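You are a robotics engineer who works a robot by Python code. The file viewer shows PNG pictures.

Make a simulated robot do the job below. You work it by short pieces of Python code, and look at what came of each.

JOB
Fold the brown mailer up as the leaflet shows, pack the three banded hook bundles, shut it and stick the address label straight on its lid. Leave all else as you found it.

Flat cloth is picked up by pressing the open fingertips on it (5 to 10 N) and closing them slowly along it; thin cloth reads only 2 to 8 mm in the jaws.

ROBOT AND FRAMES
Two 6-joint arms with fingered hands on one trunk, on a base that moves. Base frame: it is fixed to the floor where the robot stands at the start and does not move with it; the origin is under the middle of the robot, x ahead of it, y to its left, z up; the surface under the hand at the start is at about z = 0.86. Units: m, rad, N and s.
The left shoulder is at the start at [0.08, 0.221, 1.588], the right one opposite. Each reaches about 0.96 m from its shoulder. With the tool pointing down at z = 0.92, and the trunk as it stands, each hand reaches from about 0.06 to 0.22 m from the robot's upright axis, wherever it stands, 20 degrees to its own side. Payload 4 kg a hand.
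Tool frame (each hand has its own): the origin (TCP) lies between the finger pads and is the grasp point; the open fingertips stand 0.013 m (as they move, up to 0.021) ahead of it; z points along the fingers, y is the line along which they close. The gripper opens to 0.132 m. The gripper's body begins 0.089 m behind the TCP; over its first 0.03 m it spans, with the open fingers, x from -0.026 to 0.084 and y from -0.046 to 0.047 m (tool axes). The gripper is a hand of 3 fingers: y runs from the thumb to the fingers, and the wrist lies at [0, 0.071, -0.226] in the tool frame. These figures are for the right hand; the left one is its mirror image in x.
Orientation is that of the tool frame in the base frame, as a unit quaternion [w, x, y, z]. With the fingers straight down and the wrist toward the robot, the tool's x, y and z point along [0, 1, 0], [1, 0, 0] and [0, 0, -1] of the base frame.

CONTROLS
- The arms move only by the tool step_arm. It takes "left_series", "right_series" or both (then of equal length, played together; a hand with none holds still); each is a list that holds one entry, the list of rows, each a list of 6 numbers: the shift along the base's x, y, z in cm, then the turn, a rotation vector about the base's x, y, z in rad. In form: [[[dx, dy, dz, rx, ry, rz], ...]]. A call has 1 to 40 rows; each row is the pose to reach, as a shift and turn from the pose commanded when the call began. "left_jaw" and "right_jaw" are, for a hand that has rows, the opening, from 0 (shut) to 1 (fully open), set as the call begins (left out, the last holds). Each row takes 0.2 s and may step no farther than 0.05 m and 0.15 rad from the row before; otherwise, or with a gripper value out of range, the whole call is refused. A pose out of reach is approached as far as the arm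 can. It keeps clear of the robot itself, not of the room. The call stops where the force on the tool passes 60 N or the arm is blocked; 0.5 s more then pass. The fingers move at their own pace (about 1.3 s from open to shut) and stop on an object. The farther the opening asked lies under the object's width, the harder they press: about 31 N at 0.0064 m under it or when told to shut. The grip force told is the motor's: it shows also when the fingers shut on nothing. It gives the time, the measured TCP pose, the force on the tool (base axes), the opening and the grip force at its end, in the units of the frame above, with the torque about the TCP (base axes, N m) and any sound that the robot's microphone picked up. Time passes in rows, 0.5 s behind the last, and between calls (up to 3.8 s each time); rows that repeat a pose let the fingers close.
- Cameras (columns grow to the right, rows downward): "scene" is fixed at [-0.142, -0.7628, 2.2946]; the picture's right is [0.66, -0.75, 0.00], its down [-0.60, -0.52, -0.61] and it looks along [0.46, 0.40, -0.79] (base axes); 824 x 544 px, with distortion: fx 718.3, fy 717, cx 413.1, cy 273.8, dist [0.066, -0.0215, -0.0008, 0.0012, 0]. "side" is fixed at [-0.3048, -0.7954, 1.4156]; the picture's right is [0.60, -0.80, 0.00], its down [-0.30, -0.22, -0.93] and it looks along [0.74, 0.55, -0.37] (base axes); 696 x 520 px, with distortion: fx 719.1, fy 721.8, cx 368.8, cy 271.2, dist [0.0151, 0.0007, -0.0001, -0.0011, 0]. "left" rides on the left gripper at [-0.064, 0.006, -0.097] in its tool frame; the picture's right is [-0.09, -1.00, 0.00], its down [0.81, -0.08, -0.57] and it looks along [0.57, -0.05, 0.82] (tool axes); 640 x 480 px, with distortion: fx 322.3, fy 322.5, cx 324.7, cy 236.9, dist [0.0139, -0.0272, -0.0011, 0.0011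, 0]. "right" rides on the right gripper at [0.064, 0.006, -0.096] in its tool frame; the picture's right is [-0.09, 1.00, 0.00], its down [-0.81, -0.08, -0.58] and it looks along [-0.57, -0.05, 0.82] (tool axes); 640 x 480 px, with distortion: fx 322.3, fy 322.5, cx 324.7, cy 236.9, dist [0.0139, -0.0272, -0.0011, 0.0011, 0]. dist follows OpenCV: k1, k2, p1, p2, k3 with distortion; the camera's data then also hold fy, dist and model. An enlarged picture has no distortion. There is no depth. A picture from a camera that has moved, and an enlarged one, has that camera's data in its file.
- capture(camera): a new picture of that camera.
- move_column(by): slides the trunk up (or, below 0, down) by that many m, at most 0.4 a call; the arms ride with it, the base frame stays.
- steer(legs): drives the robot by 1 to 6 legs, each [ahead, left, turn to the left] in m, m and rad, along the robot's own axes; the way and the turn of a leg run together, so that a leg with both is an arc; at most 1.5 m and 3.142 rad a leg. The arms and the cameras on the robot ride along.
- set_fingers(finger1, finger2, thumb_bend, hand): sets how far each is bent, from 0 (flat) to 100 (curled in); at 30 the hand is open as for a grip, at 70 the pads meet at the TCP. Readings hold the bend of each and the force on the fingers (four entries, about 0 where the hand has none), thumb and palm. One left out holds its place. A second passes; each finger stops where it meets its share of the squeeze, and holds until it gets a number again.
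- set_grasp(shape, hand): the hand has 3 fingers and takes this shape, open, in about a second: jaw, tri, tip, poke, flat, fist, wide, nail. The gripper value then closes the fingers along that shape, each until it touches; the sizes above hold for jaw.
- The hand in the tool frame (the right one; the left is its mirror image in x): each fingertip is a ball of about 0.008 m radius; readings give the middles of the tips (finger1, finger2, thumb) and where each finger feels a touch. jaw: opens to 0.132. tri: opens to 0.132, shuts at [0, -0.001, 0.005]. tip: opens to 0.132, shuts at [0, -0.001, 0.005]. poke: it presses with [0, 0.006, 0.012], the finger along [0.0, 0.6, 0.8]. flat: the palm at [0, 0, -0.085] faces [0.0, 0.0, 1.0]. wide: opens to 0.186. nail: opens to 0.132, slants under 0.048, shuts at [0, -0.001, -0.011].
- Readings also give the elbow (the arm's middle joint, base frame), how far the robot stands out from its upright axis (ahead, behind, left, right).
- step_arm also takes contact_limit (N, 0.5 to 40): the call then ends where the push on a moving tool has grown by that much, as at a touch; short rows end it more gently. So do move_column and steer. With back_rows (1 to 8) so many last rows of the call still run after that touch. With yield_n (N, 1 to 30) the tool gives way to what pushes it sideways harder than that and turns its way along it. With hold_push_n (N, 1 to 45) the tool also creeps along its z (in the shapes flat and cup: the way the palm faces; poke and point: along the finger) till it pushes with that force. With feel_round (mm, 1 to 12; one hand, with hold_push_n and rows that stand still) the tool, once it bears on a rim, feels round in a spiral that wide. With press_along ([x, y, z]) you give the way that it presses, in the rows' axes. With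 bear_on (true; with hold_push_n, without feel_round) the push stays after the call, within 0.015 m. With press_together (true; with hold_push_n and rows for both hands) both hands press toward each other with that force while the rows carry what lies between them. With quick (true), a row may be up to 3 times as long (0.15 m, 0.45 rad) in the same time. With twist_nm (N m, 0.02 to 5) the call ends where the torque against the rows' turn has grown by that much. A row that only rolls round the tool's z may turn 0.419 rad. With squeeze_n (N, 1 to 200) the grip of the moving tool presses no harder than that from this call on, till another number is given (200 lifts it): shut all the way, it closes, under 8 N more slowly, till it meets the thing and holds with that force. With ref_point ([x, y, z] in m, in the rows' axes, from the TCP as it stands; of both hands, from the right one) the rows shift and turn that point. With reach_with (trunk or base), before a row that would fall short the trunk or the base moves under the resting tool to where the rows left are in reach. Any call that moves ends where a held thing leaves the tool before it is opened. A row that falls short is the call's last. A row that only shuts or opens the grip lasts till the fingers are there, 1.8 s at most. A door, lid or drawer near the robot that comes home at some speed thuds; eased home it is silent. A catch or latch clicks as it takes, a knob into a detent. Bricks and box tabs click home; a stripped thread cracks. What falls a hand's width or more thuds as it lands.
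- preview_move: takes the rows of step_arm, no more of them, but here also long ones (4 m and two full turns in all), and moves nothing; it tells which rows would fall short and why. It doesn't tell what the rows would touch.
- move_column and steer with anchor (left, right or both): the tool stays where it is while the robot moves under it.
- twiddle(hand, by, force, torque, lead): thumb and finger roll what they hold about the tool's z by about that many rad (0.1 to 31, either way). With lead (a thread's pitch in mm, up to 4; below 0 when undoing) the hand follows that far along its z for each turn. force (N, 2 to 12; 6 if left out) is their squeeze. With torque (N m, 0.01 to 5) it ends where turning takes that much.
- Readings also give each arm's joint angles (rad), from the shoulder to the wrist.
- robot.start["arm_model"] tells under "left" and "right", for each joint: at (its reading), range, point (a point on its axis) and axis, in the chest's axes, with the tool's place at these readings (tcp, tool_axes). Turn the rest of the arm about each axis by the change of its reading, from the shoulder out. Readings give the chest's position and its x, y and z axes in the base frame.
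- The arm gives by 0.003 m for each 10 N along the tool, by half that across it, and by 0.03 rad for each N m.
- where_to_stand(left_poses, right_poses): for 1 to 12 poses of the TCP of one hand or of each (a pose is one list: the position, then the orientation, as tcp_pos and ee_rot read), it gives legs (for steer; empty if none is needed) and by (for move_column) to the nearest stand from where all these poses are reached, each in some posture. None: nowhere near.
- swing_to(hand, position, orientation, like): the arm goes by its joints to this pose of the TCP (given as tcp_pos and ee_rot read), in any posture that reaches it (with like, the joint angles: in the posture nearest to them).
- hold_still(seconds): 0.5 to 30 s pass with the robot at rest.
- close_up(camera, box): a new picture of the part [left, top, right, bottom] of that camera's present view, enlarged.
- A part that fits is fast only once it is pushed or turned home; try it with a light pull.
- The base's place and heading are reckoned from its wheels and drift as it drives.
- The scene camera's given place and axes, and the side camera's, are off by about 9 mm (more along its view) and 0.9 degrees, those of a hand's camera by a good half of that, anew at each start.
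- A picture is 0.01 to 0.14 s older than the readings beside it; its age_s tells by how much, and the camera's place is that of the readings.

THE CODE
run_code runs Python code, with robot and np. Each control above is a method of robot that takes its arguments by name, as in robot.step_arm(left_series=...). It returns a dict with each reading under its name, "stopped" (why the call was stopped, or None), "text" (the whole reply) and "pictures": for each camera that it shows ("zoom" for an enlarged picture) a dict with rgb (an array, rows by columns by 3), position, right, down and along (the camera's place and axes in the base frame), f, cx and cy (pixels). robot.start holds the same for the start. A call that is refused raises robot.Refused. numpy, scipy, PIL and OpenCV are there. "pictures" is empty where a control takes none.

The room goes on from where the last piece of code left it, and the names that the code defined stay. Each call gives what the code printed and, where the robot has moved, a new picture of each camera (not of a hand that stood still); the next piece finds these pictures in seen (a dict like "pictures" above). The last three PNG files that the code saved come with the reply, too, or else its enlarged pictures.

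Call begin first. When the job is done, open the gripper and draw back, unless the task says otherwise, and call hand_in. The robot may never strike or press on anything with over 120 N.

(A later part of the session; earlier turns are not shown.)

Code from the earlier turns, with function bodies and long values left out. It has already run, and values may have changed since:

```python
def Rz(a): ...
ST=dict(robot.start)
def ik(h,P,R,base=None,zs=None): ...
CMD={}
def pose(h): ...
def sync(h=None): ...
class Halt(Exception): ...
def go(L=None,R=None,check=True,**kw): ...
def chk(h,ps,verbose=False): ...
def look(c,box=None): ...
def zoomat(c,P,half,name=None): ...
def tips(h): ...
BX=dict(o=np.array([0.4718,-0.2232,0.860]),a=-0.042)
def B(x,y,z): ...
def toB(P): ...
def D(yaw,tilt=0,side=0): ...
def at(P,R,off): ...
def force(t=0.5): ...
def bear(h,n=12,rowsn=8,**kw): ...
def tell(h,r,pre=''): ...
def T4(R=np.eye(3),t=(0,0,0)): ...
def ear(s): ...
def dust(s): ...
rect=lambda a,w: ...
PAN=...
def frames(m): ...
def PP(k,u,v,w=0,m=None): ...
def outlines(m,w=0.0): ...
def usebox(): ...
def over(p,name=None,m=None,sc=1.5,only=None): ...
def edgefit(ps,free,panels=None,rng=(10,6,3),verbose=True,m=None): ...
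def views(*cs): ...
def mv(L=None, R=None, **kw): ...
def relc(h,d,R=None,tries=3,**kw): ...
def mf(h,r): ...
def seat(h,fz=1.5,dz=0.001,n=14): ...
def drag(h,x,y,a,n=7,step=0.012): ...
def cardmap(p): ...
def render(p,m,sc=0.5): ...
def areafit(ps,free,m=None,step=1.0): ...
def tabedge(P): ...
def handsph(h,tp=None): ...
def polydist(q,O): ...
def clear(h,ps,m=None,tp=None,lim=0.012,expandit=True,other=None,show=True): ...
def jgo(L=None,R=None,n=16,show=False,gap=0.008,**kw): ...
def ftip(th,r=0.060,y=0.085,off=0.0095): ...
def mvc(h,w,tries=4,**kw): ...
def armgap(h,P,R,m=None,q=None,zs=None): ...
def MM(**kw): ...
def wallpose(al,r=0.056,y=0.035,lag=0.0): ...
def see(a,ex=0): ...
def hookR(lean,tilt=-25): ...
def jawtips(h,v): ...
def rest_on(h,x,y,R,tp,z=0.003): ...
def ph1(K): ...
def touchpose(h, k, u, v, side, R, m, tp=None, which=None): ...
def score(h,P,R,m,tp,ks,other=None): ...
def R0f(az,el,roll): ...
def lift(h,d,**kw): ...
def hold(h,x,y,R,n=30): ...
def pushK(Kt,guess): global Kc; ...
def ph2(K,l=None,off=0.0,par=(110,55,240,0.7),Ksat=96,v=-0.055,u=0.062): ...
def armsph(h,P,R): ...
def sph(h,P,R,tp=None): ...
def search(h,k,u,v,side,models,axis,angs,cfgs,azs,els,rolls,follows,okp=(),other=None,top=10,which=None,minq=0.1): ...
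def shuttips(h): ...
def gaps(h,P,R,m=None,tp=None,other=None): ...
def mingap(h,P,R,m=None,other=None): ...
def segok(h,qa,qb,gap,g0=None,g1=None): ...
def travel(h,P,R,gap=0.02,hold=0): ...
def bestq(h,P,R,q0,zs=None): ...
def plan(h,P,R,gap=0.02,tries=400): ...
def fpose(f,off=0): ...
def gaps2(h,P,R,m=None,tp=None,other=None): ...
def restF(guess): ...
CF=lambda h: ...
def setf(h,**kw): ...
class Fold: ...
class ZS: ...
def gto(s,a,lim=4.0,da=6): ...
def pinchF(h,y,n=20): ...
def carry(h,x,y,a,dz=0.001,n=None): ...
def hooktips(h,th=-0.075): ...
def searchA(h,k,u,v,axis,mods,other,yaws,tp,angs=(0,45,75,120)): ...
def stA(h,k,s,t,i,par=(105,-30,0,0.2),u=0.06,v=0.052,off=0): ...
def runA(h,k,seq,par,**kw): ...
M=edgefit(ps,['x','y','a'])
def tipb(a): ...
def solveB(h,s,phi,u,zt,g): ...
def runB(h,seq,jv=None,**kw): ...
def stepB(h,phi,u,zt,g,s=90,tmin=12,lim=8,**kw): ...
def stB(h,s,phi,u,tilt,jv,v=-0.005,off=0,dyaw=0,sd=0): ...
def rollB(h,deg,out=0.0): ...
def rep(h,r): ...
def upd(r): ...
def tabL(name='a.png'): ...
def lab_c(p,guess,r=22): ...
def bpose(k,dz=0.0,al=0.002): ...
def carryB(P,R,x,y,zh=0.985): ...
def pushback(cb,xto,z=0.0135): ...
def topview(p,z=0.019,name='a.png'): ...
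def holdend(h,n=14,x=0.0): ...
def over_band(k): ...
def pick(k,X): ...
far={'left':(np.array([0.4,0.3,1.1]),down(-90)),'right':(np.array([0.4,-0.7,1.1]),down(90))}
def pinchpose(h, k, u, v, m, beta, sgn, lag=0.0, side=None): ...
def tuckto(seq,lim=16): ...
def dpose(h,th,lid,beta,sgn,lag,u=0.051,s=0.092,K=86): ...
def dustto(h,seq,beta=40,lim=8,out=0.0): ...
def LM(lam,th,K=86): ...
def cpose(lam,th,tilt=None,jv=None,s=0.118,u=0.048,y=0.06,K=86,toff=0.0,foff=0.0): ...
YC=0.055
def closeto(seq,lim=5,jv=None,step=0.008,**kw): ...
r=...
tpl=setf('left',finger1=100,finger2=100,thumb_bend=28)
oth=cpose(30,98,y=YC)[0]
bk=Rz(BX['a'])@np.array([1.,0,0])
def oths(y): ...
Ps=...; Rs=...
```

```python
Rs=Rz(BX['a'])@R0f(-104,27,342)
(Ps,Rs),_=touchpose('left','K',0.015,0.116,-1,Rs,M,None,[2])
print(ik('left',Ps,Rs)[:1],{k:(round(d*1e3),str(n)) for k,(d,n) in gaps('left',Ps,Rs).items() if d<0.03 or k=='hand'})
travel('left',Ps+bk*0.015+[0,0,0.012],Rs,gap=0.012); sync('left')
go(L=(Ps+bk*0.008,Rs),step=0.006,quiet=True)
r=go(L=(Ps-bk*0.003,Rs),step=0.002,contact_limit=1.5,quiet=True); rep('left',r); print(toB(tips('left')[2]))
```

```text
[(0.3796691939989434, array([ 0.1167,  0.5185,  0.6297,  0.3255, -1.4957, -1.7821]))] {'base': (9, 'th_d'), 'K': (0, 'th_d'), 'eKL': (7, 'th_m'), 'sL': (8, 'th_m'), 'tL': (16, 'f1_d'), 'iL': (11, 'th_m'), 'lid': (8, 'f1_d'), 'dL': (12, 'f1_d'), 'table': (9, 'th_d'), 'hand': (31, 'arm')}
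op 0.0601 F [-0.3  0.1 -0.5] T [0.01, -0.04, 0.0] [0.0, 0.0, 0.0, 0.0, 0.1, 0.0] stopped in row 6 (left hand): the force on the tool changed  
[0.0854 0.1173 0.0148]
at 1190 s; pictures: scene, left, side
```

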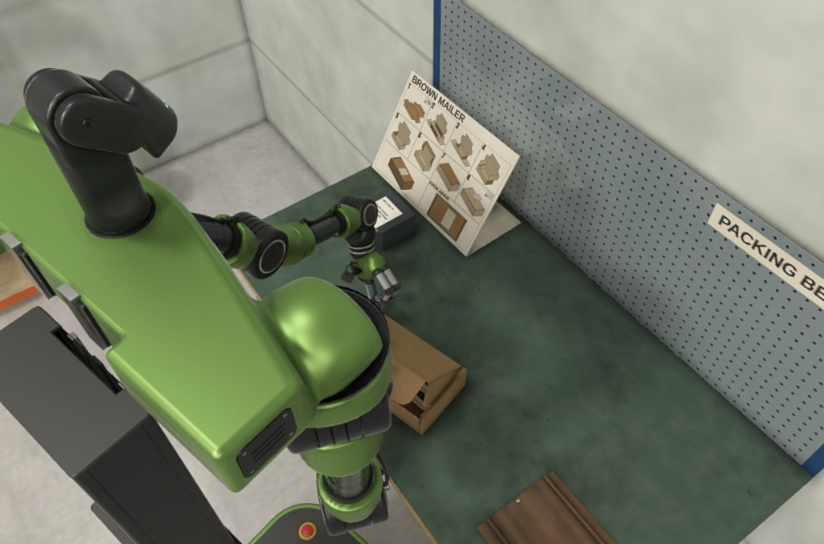

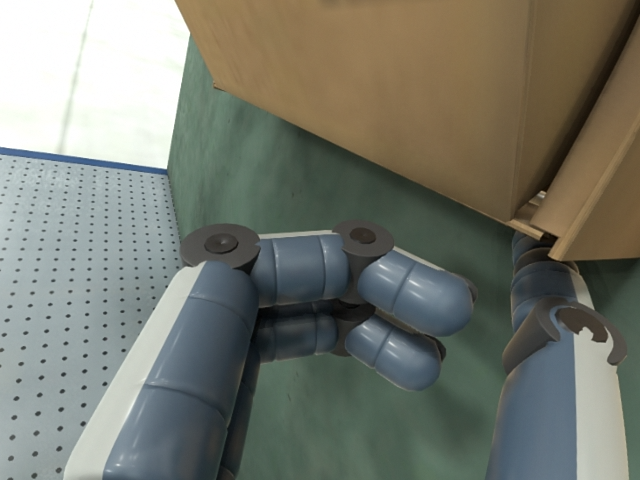

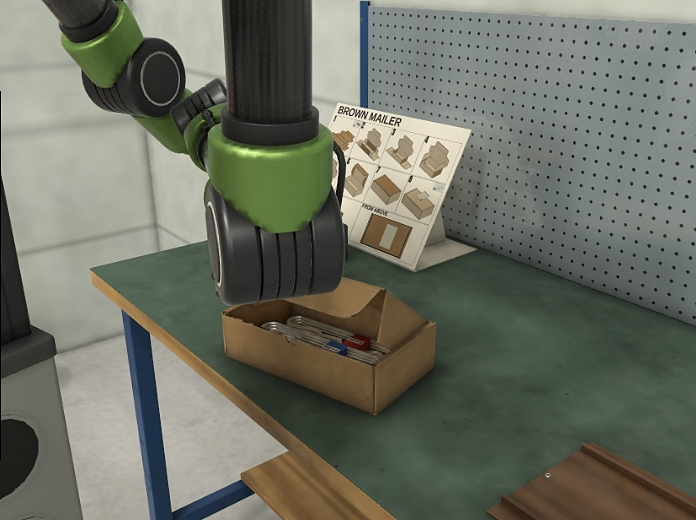

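```python
for jv,lam in ((0.82,37),(0.74,36),(0.66,35),(0.59,34.5),(0.53,34)):
    mm,r=closeto([dict(lam=lam,th=54,tilt=2,jv=jv,s=0.116,K=90)],jv=jv,lim=4,squeeze_n=200)
print(cpose(34,54,y=YC,K=90,s=0.116)[3], CMD['right'][0]-pose('right')[0])
ps=views('side','right'); m=edgefit(ps,['K','lid','tuck'],m=mm,rng=(8,5,3)); over(ps[0],'a.png',m); over(ps[1],'c.png',m)
```

```text
op 0.111 F [ 1.6 -0.2  1.4] T [0.01, -0.07, 0.01] [0.0, 0.0, 0.0, 0.0, 1.8, 0.0]  
op 0.0953 F [1.  0.1 1.2] T [0.05, -0.03, -0.02] [0.0, 0.0, 0.0, 0.0, 2.0, 0.0]  
op 0.0867 F [ 0.8 -0.4  1.1] T [0.02, -0.08, -0.02] [0.1, 0.0, 0.0, 0.1, 0.9, 0.0]  
op 0.0784 F [ 1.2 -0.2  1.1] T [0.02, -0.06, 0.01] [0.0, 0.0, 0.1, 0.0, 1.7, 0.1]  
op 0.0701 F [ 1.3 -0.3  1.2] T [-0.01, -0.02, -0.01] [0.0, 0.0, 0.1, 0.0, 1.2, 0.0]  
(np.float64(3.2502731466390964), np.float64(0.49193367098181084)) [ 0.0011  0.0012 -0.0017]
{'K': 90.5, 'lid': 54.5, 'tuck': 54.8} n [210, 66] med 1.0
at 1196 s; pictures: scene, right, side, a.png, c.png
```

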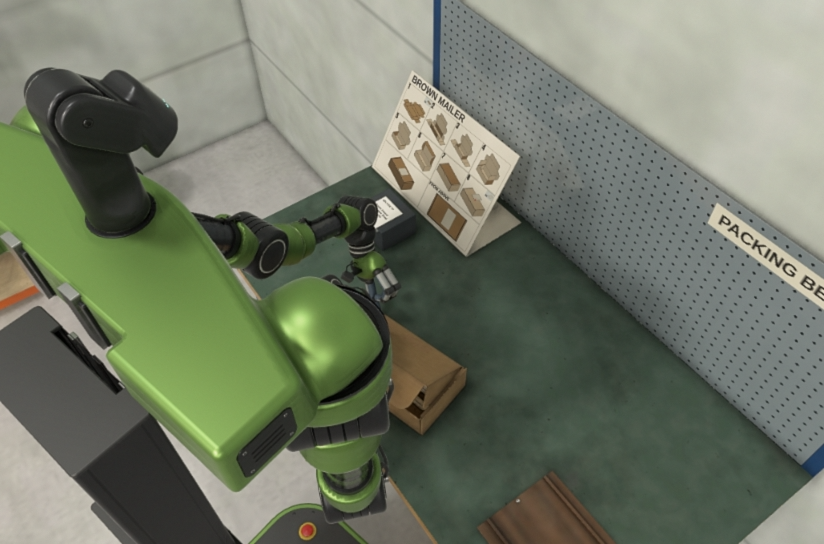

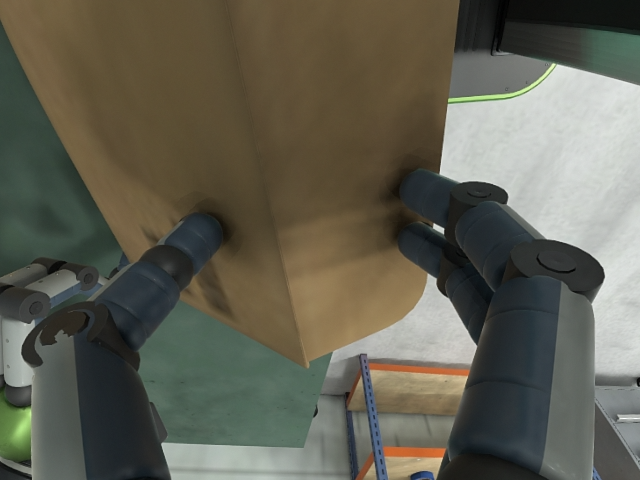

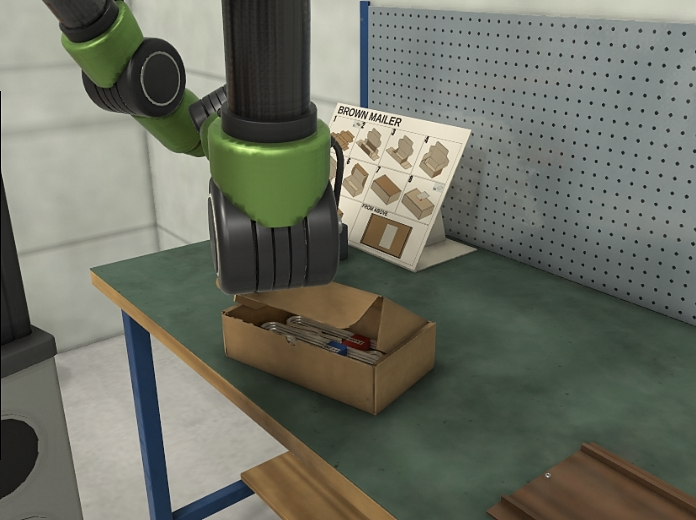

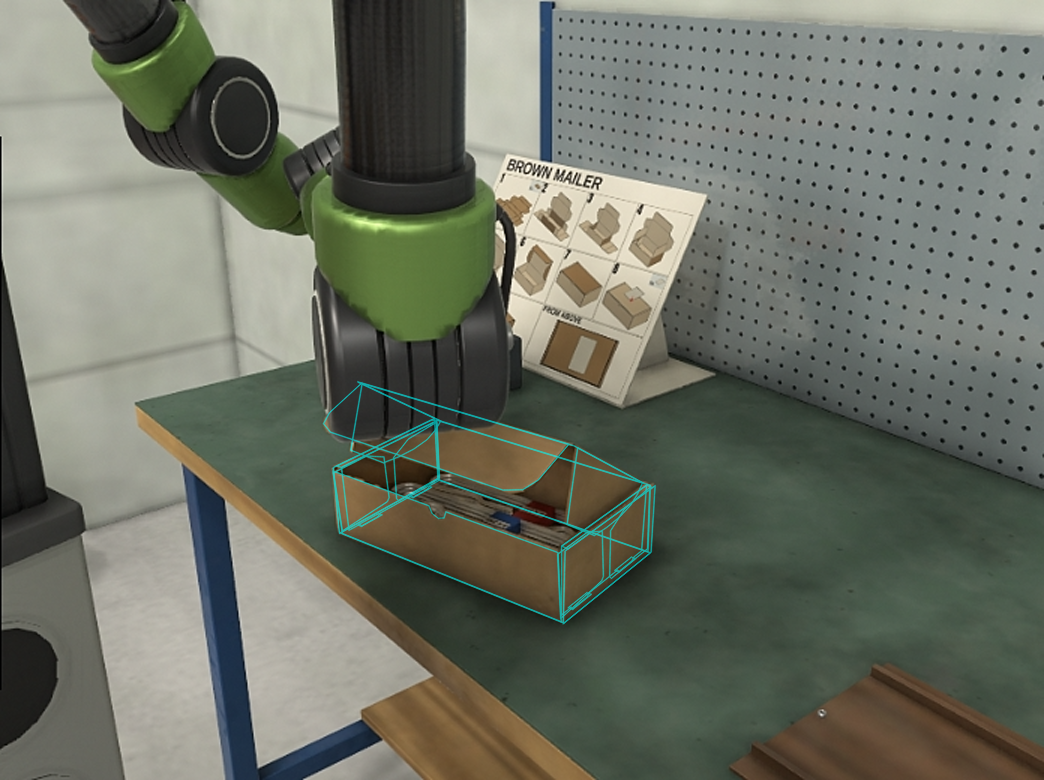

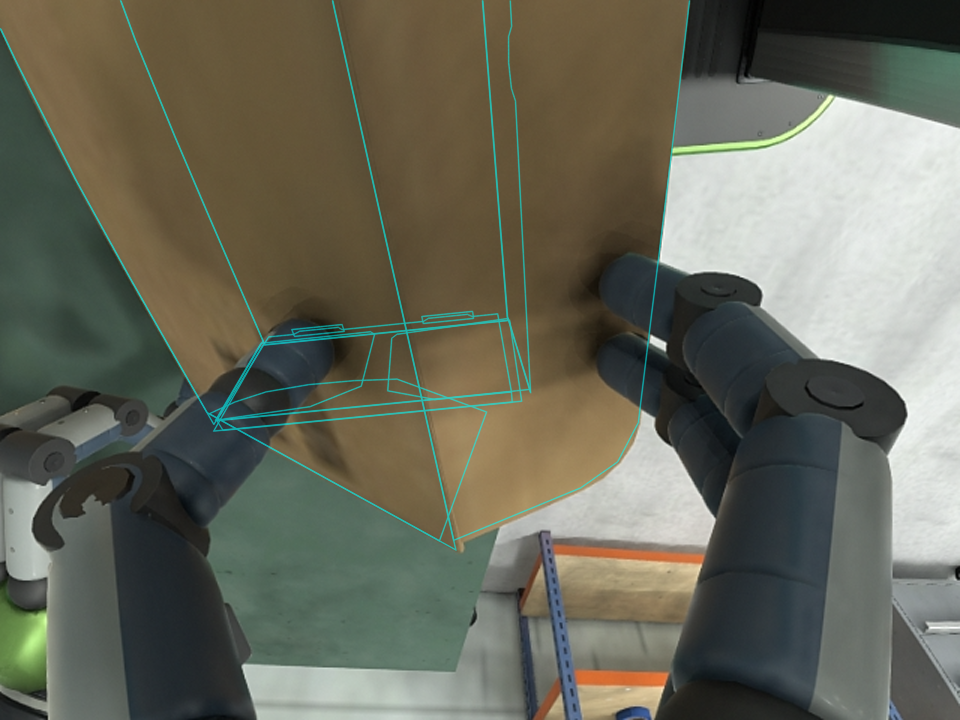

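```python
print(M)
print(YC)
views('scene','side','right')
```

```text
{'x': 0.439, 'y': -0.167, 'a': 1.5, 'z': 0, 'rx': 0, 'ry': 0, 'F': 85.5, 'K': 90, 'eFR': 90, 'eFL': 90, 'eKL': 90, 'eKR': 90, 'sL': 89, 'tL': 88, 'iL': 92, 'sR': 89, 'tR': 88, 'iR': 92, 'lid': 50.5, 'tuck': 54, 'dL': 87, 'dR': 88}
0.055
at 1196 s; pictures: none, as the robot has not moved
```

```python
print(PAN)
m=LM(35,55,90.5)
ps=[look(c) for c in ('scene','side','right')]
for p,c in zip(ps,('scene','side','right')): over(p,f'o_{c}.png',m)
```

```text
{'base': (None, (0, 0), 0, [(-0.0763, -0.1415), (0.0763, -0.1415), (0.0763, 0.1415), (-0.0763, 0.1415)]), 'F': ('base', (-0.0763, 0), 180, [(0, -0.1385), (0.0745, -0.1385), (0.0745, -0.0105), (0.067, -0.0075), (0.064, 0), (0.067, 0.0075), (0.0745, 0.0105), (0.0745, 0.1385), (0, 0.1385)]), 'K': ('base', (0.0763, 0), 0, [(0, -0.1385), (0.075, -0.1385), (0.075, 0.1385), (0, 0.1385)]), 'eFR': ('F', (0, 0.138), 90, [(0, -0.0035), (0.068, -0.0035), (0.071, -0.007), (0.071, -0.057), (0.047, -0.0695), (0, -0.0725)]), 'eFL': ('F', (0, -0.138), -90, [(0, 0.0035), (0.068, 0.0035), (0.071, 0.007), (0.071, 0.057), (0.047, 0.0695), (0, 0.0725)]), 'eKL': ('K', (0, 0.138), 90, [(0, -0.0035), (0.068, -0.0035), (0.071, -0.007), (0.071, -0.057), (0.047, -0.0695), (0, -0.0725)]), 'eKR': ('K', (0, -0.138), -90, [(0, 0.0035), (0.068, 0.0035), (0.071, 0.007), (0.071, 0.057), (0.047, 0.0695), (0, 0.0725)]), 'sL': ('base', (0, 0.1415), 90, [(0, -0.0775), (0.075, -0.0775), (0.075, 0.0775), (0, 0.0775)]), 'tL': ('sL', (0.075, 0), 0, [(0, -0.0728), (0.007, -0.0728), (0.007, 0.0728), (0, 0.0728)]), 'iL': ('tL', (0.007, 0), 0, [(0, -0.0728), (0.0727, -0.0705), (0.0727, -0.055), (0.0757, -0.052), (0.0757, -0.028), (0.0727, -0.025), (0.0727, 0.025), (0.0757, 0.028), (0.0757, 0.052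), (0.0727, 0.055), (0.0727, 0.0705), (0, 0.0728)]), 'sR': ('base', (0, -0.1415), -90, [(0, -0.0775), (0.075, -0.0775), (0.075, 0.0775), (0, 0.0775)]), 'tR': ('sR', (0.075, 0), 0, [(0, -0.0728), (0.007, -0.0728), (0.007, 0.0728), (0, 0.0728)]), 'iR': ('tR', (0.007, 0), 0, [(0, -0.0728), (0.0727, -0.0705), (0.0727, -0.055), (0.0757, -0.052), (0.0757, -0.028), (0.0727, -0.025), (0.0727, 0.025), (0.0757, 0.028), (0.0757, 0.052), (0.0727, 0.055), (0.0727, 0.0705), (0, 0.0728)]), 'lid': ('K', (0.075, 0), 0, [(0, -0.1305), (0.15, -0.1305), (0.15, 0.1305), (0, 0.1305)]), 'tuck': ('lid', (0.15, 0), 0, [(0, -0.125), (0.048, -0.125), (0.063, -0.119), (0.07, -0.103), (0.07, 0.103), (0.063, 0.119), (0.048, 0.125), (0, 0.125)]), 'dL': ('lid', (0, 0.1305), 90, [(0, -0.002), (0.012, -0.005), (0.025, -0.012), (0.04, -0.027), (0.054, -0.046), (0.0655, -0.065), (0.0655, -0.12), (0, -0.143)]), 'dR': ('lid', (0, -0.1305), -90, [(0, 0.002), (0.012, 0.005), (0.025, 0.012), (0.04, 0.027), (0.054, 0.046), (0.0655, 0.065), (0.0655, 0.12), (0, 0.143)])}
at 1196 s; pictures: o_scene.png, o_side.png, o_right.png
```

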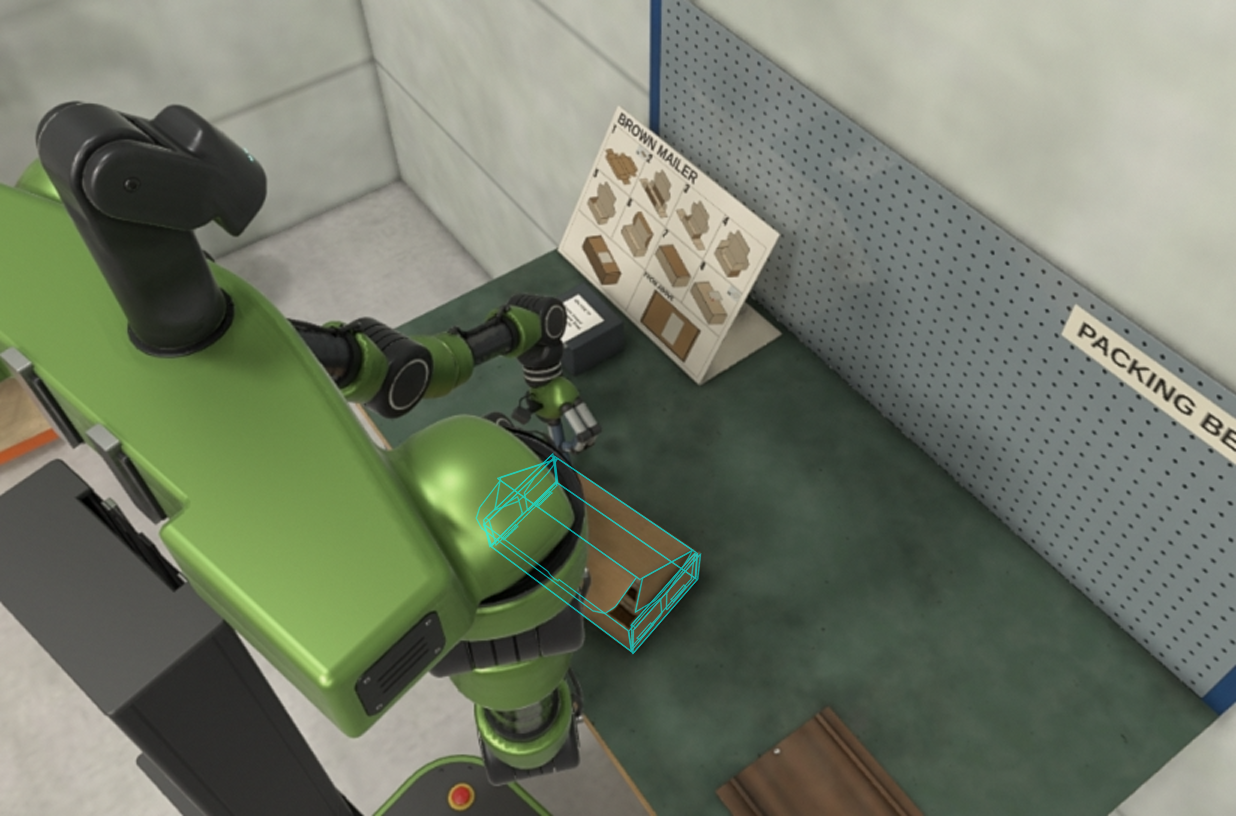

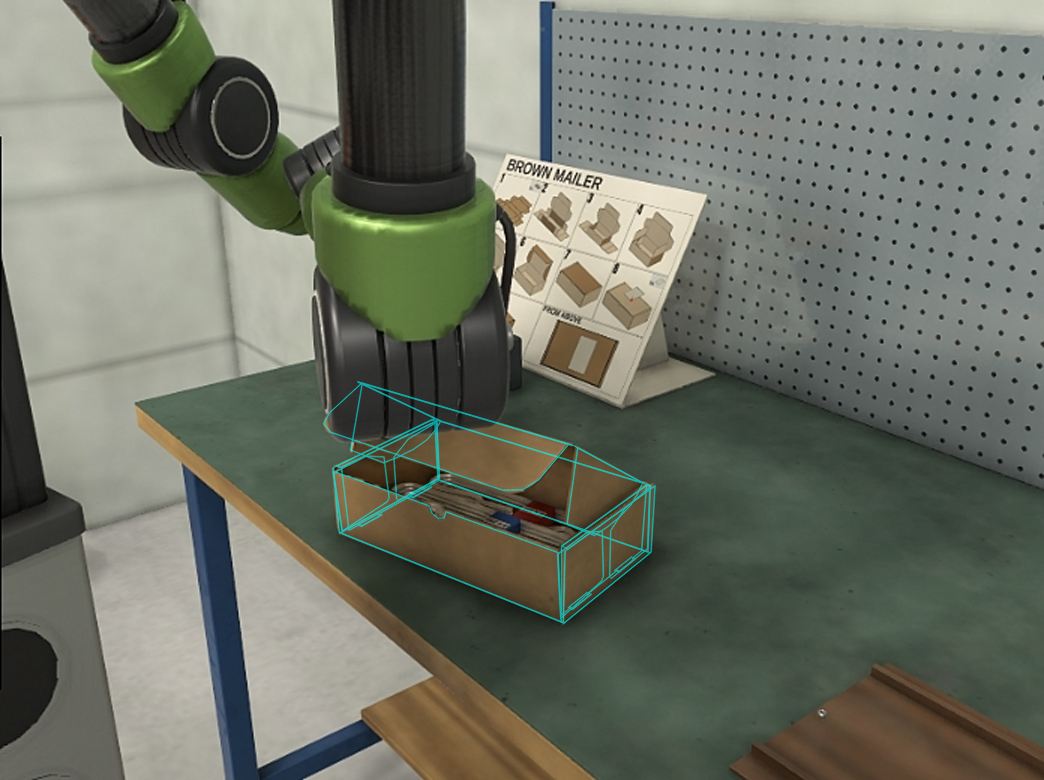

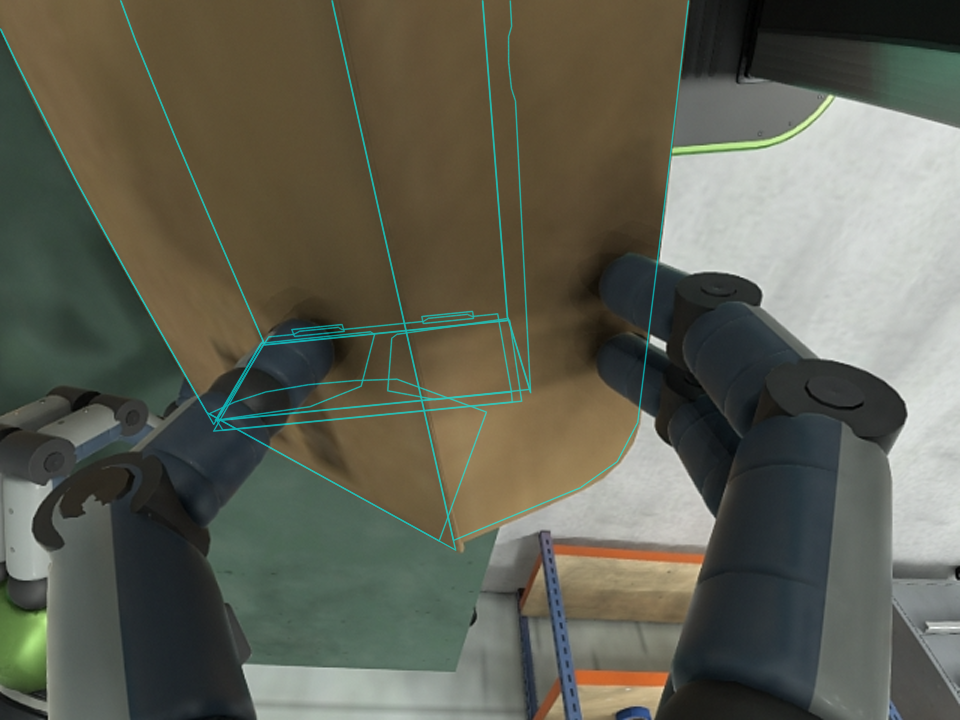

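```python
for lam,th,K in [(35,55,90.5),(34.5,65,90),(34,75,89),(33,85,88),(32,95,87),(31,100,87),(30,102,87),(28,102,87),(26,102,87),(23,102,87),(30,102,90),(27,102,90)]:
    w,mm,tp,(tilt,jv)=cpose(lam,th,s=0.116,u=0.047,y=YC,K=K)
    tip=toB(PP('tuck',0.07,0,0,mm)); ft=toB(PP('F',0.0745,0.05,0,mm))
    print(lam,th,K,'tilt %.1f jv %.3f'%(tilt,jv),'TCP',toB(w[0]).round(4),'tip',tip[[0,2]].round(4),'Ftop',ft[[0,2]].round(4))
print(toB(pose('right')[0]), [toB(t).round(4) for t in tips('right')], ST['right_opening'])
```

```text
35 55 90.5 tilt 4.0 jv 0.484 TCP [-0.0545  0.055   0.1576] tip [-0.113   0.1386] Ftop [-0.0821  0.0758]
34.5 65 90 tilt -2.4 jv 0.468 TCP [-0.054   0.055   0.1524] tip [-0.1076  0.1259] Ftop [-0.0821  0.0758]
34 75 89 tilt -8.7 jv 0.449 TCP [-0.052   0.055   0.1473] tip [-0.0996  0.1144] Ftop [-0.0821  0.0758]
33 85 88 tilt -15.6 jv 0.425 TCP [-0.0499  0.055   0.1415] tip [-0.09   0.103] Ftop [-0.0821  0.0758]
32 95 87 tilt -22.6 jv 0.397 TCP [-0.0471  0.055   0.1361] tip [-0.0788  0.0935] Ftop [-0.0821  0.0758]
31 100 87 tilt -26.7 jv 0.382 TCP [-0.0467  0.055   0.1325] tip [-0.0734  0.0883] Ftop [-0.0821  0.0758]
30 102 87 tilt -28.9 jv 0.375 TCP [-0.047   0.055   0.1298] tip [-0.0713  0.0848] Ftop [-0.0821  0.0758]
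28 102 87 tilt -30.9 jv 0.375 TCP [-0.0488  0.055   0.1254] tip [-0.0715  0.0795] Ftop [-0.0821  0.0758]
26 102 87 tilt -32.9 jv 0.375 TCP [-0.0504  0.055   0.1208] tip [-0.0715  0.0742] Ftop [-0.0821  0.0758]
23 102 87 tilt -35.9 jv 0.375 TCP [-0.0525  0.055   0.1139] tip [-0.0712  0.0663] Ftop [-0.0821  0.0758]
30 102 90 tilt -28.9 jv 0.375 TCP [-0.0509  0.055   0.1299] tip [-0.0752  0.0849] Ftop [-0.0821  0.0758]
27 102 90 tilt -31.9 jv 0.375 TCP [-0.0535  0.055   0.1232] tip [-0.0755  0.077 ] Ftop [-0.0821  0.0758]
[-0.0595  0.0539  0.1565] [array([-0.1016,  0.0412,  0.1531]), array([-0.103 ,  0.0661,  0.1538]), array([-0.0164,  0.0542,  0.1509])] 0.0701
at 1196 s; pictures: none, as the robot has not moved
```

```python
def st(lam,th,K,lim=8,s=0.116,u=0.047,**kw):
    a=dict(lam=lam,th=th,K=K,s=s,u=u); jv=cpose(y=YC,**a)[3][1]
    mm,r=closeto([a],lim=lim,jv=jv,step=0.004,**kw)
    print('   ',lam,th,K,'jv %.3f'%jv,'left',ST['left_force'],[toB(t).round(4)[[0,2]] for t in tips('right')])
    return mm,r
for a in [(35,56,90.5),(34.5,65,90),(34,75,89)]:
    mm,r=st(*a)
    if r['stopped'] and 'left the tool' not in r['stopped']: break
z=zoomat('side',B(0,-0.05,0.08),0.16); over(z,'o_side.png',mm)
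over(look('right'),'o_right.png',mm);
```

```text
op 0.0633 F [ 0.5 -0.2  0.5] T [-0.02, -0.09, 0.01] [0.0, 0.1, 0.1, 0.0, 0.8, 0.1]  
    35 56 90.5 jv 0.482 left [0.2, 0.7, -0.4] [array([-0.0946,  0.1556]), array([-0.0939,  0.156 ]), array([-0.0141,  0.1513])]
op 0.0613 F [-0.1  0.1  1.6] T [0.04, -0.05, 0.03] [0.0, 0.8, 0.0, 0.0, 1.4, 0.0]  
    34.5 65 90 jv 0.468 left [0.4, -0.5, -0.7] [array([-0.0962,  0.1471]), array([-0.0952,  0.1475]), array([-0.0164,  0.1506])]
op 0.0511 F [-1.1  0.   2. ] T [0.01, -0.01, 0.0] [0.7, 1.1, 0.0, 0.1, 0.7, 0.0]  
    34 75 89 jv 0.449 left [0.0, 0.1, 0.8] [array([-0.0861,  0.1381]), array([-0.0865,  0.1359]), array([-0.02  ,  0.1485])]
at 1200 s; pictures: scene, right, side, o_side.png, o_right.png
```

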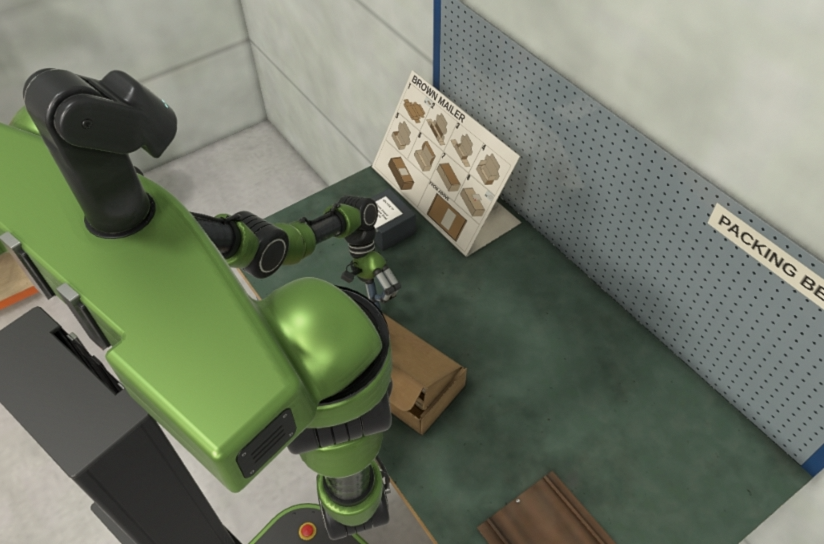

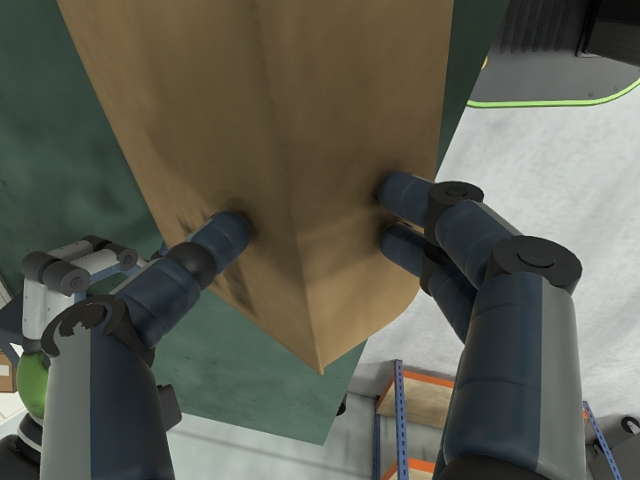

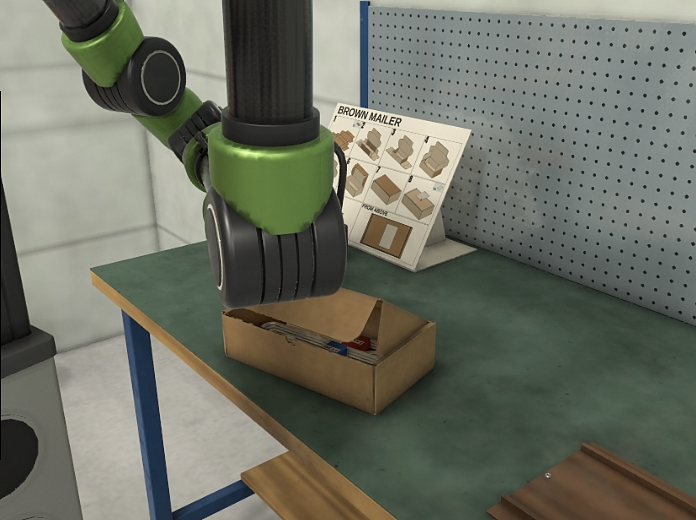

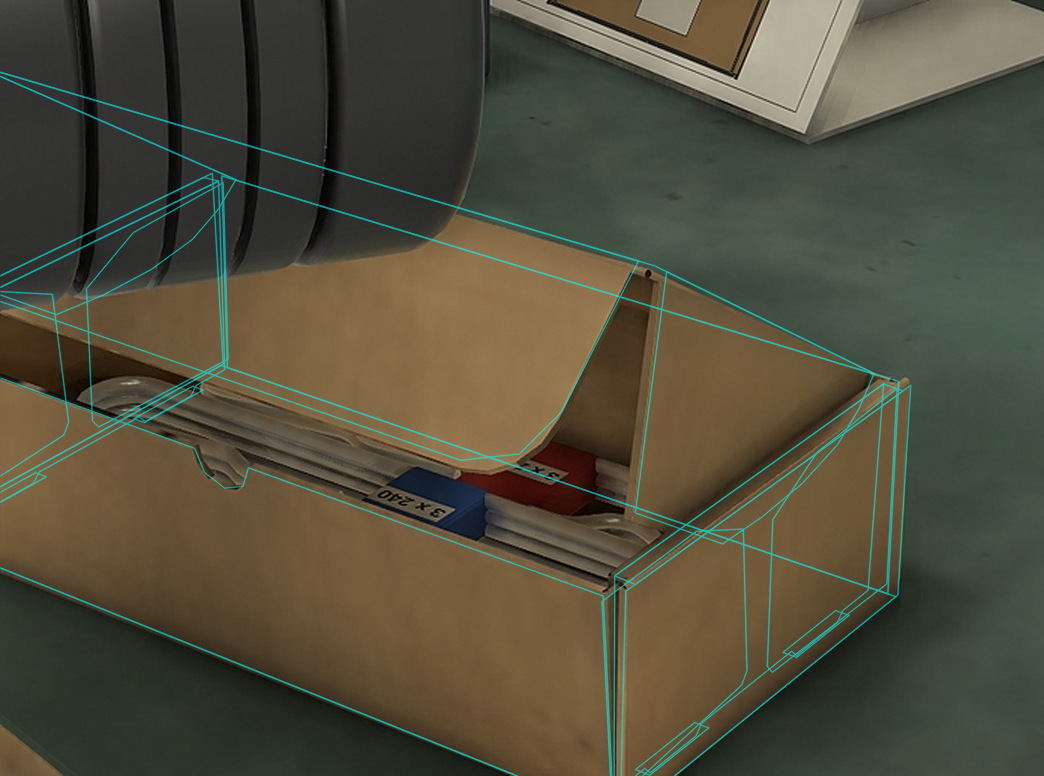

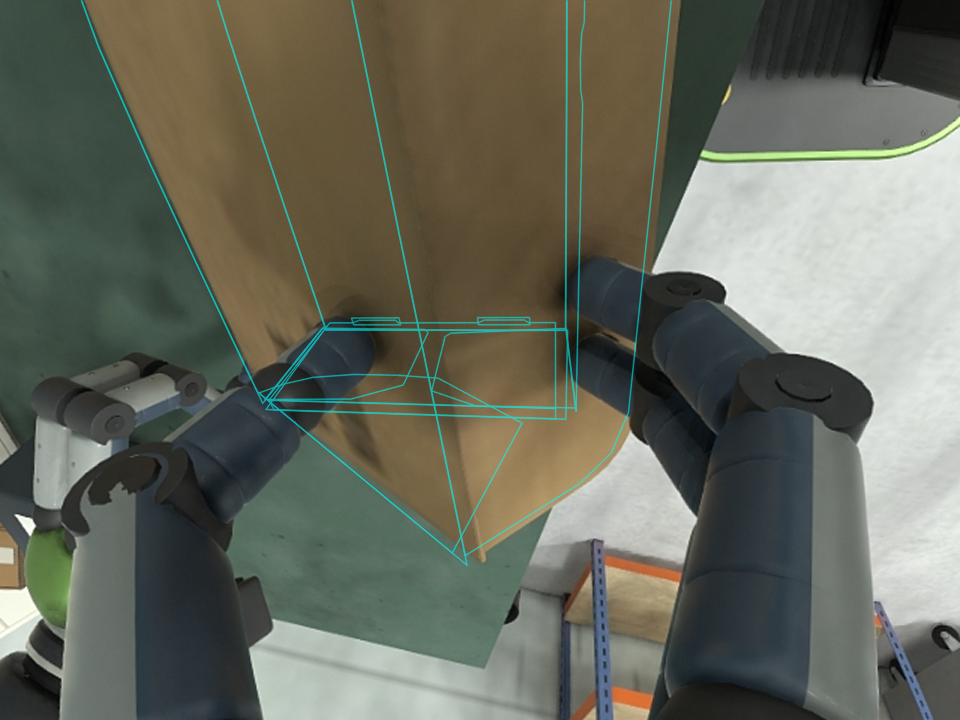

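```python
f=force(0.5); print(f, ST['right_opening'],ST['right_fingertips'],ST['right_finger forces'],ST['right_bend'],[k for k in ST if k.startswith('right')])
print(ST['right_grip_force'] if 'right_grip_force' in ST else '')
z=zoomat('side',B(0,-0.05,0.08),0.16); pr=look('right')
m2=edgefit([z,pr],['K','lid','tuck'],m=mm,panels=['lid','tuck'],rng=(14,8,4))
print('lam',180-m2['K']-m2['lid'])
over(z,'o_side.png',m2); over(pr,'o_right.png',m2);
```

```text
{'left': array([ 0.03, -0.11,  0.16]), 'right': array([-1.67, -0.3 ,  1.67])} 0.0513 [[0.0117, 0.0344, 0.0044], [-0.012, 0.0352, 0.0064], [0.0005, -0.034, 0.0039]] [0.6, 1.2, 0.1, 0.0, 0.4, 0.0] [54.0, 54.0, 55.0] ['right_tcp_pos', 'right_ee_rot', 'right_force', 'right_ft_torque', 'right_opening', 'right_grip_force', 'right_shape', 'right_bend', 'right_finger forces', 'right_fingertips', 'right_joint angles', 'right_elbow', 'right hand out of reach, approached as far as the arm can', "right joints allow a turn about the tool's z of", 'right_mean force', 'right_touch', 'right_still pressing with']
0.4
{'K': 90.0, 'lid': 56.4, 'tuck': 74.4} n [49, 41] med 0.67
lam 33.56202188749191
at 1200 s; pictures: scene, side, o_side.png, o_right.png
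```

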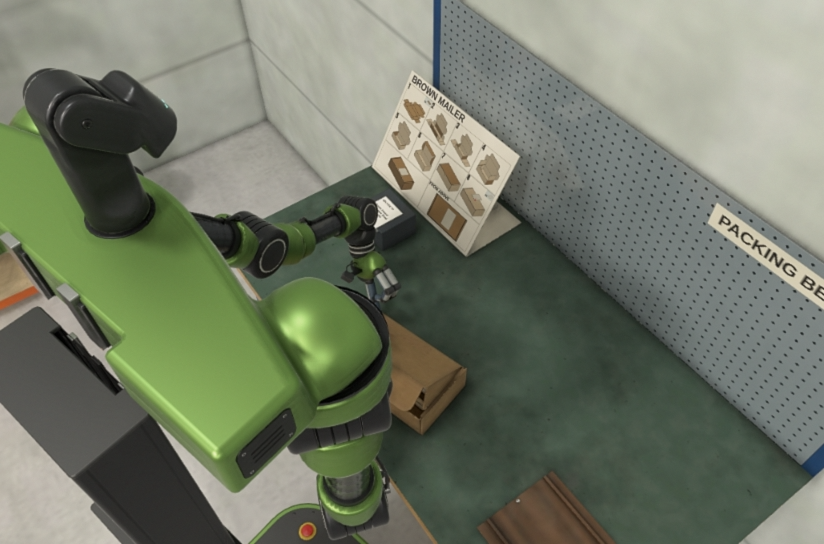

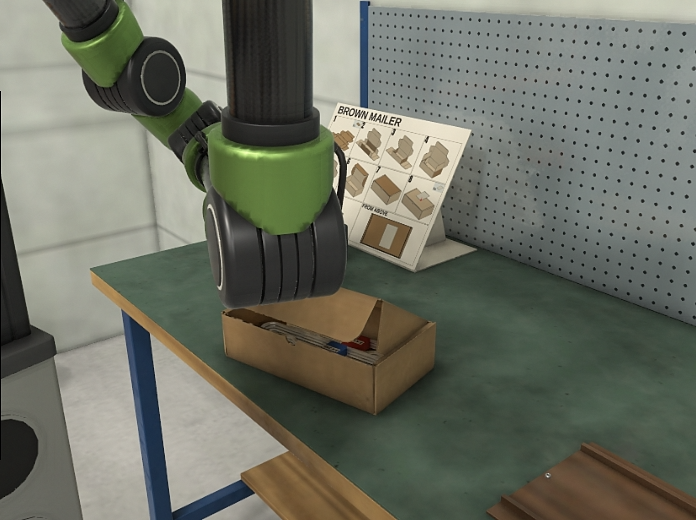

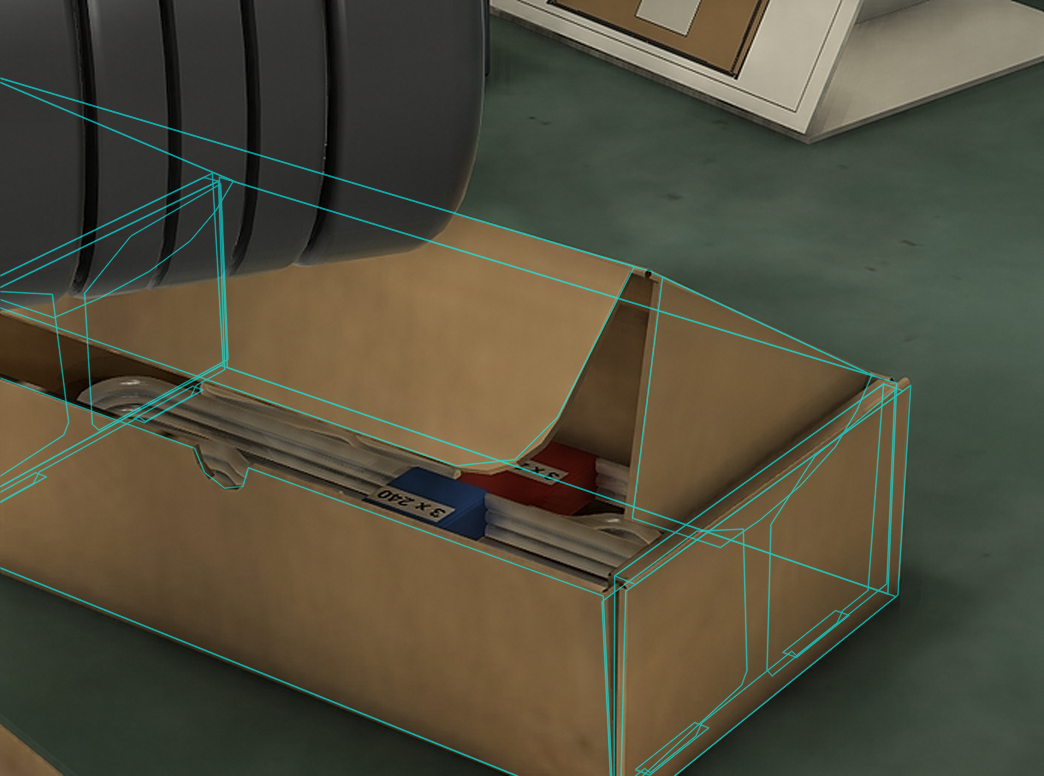

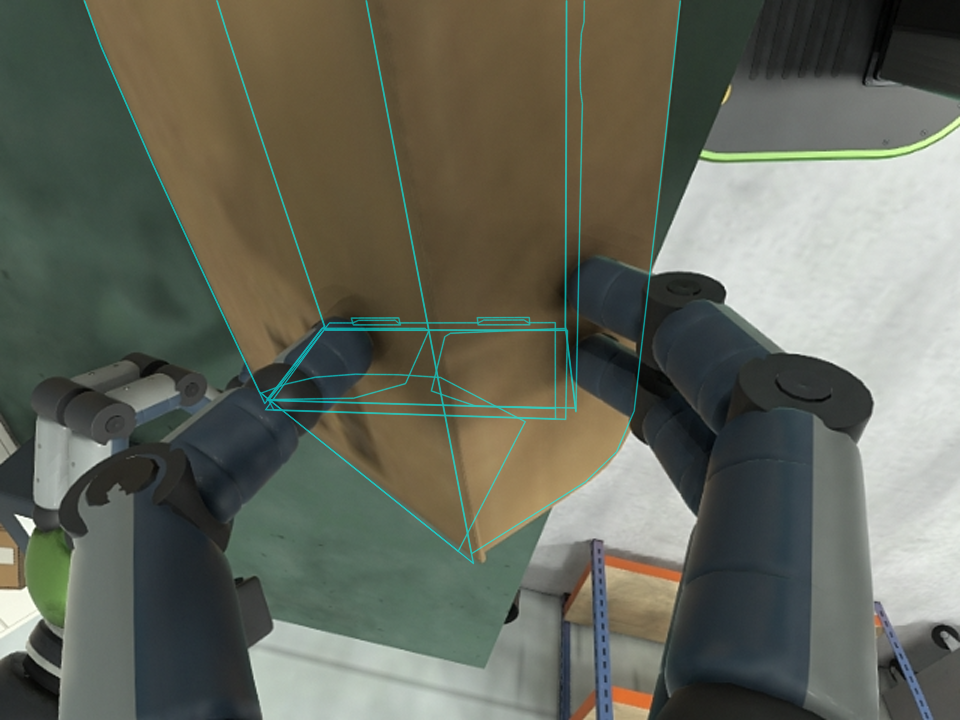

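```python
from scipy.optimize import brentq
def cpose2(lam,th,K,s=0.119,w=0.0085):
    tp=np.array(ST['right_fingertips']); d0=tp[:2].mean(0)-tp[2]; L=np.hypot(d0[1],d0[2]); a0=np.degrees(np.arctan2(d0[2],d0[1]))
    mm=LM(lam,th,K); T=PP('lid',s,YC,-w,mm)
    u=brentq(lambda u:np.linalg.norm(PP('tuck',u,YC,-w,mm)-T)-L,0.01,0.09)
    d=Rz(-BX['a'])@(PP('tuck',u,YC,-w,mm)-T); tilt=np.degrees(np.arctan2(d[2],-d[0]))+a0
    return at(T,D(180,tilt),tp[2]),mm,u,tilt
def st2(lam,th,K,lim=8,s=0.119,w=0.0085):
    W,mm,u,tilt=cpose2(lam,th,K,s,w)
    if not chk('right',[W]): raise Halt('ik')
    r=mvc('right',[W],step=0.004,rstep=0.05,hold=2,contact_limit=lim); rep('right',r)
    print('   ',lam,th,K,'u %.4f tilt %.1f'%(u,tilt),'left',ST['left_force'],[toB(t).round(4)[[0,2]] for t in tips('right')])
    return mm,r
def fitnow(mm,free=('K','lid','tuck'),rng=(14,8,4)):
    z=zoomat('side',B(0,-0.05,0.08),0.16); pr=look('right')
    m2=edgefit([z,pr],list(free),m=mm,panels=['lid','tuck'],rng=rng)
    print('lam %.1f'%(180-m2['K']-m2['lid']),'tip',toB(PP('tuck',0.07,0,0,m2)).round(4))
    over(z,'o_side.png',m2); over(pr,'o_right.png',m2); return m2
for a in [(33,83,89.5),(32,92,89)]:
    mm,r=st2(*a)
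    if r['stopped'] and 'left the tool' not in r['stopped']: break
m2=fitnow(mm)
```

```text
op 0.0598 F [-2.7 -0.8  1.6] T [-0.05, 0.13, 0.04] [1.5, 1.4, 0.0, 0.0, 0.1, 0.0]  
    33 83 89.5 u 0.0450 tilt -15.0 left [0.3, 0.0, -0.1] [array([-0.0871,  0.1299]), array([-0.0873,  0.131 ]), array([-0.0129,  0.151 ])]
op 0.0591 F [-2.8 -0.6  2.2] T [-0.06, 0.15, 0.02] [2.3, 1.2, 0.0, 0.1, 0.0, 0.0]  
    32 92 89 u 0.0586 tilt -28.1 left [0.2, 0.4, 0.0] [array([-0.0871,  0.1103]), array([-0.0877,  0.1116]), array([-0.0198,  0.1481])]
{'K': 88.8, 'lid': 61.5, 'tuck': 87.1} n [36, 14] med 0.22
lam 29.8 tip [-0.0901 -0.      0.092 ]
at 1205 s; pictures: scene, right, side, o_side.png, o_right.png
```

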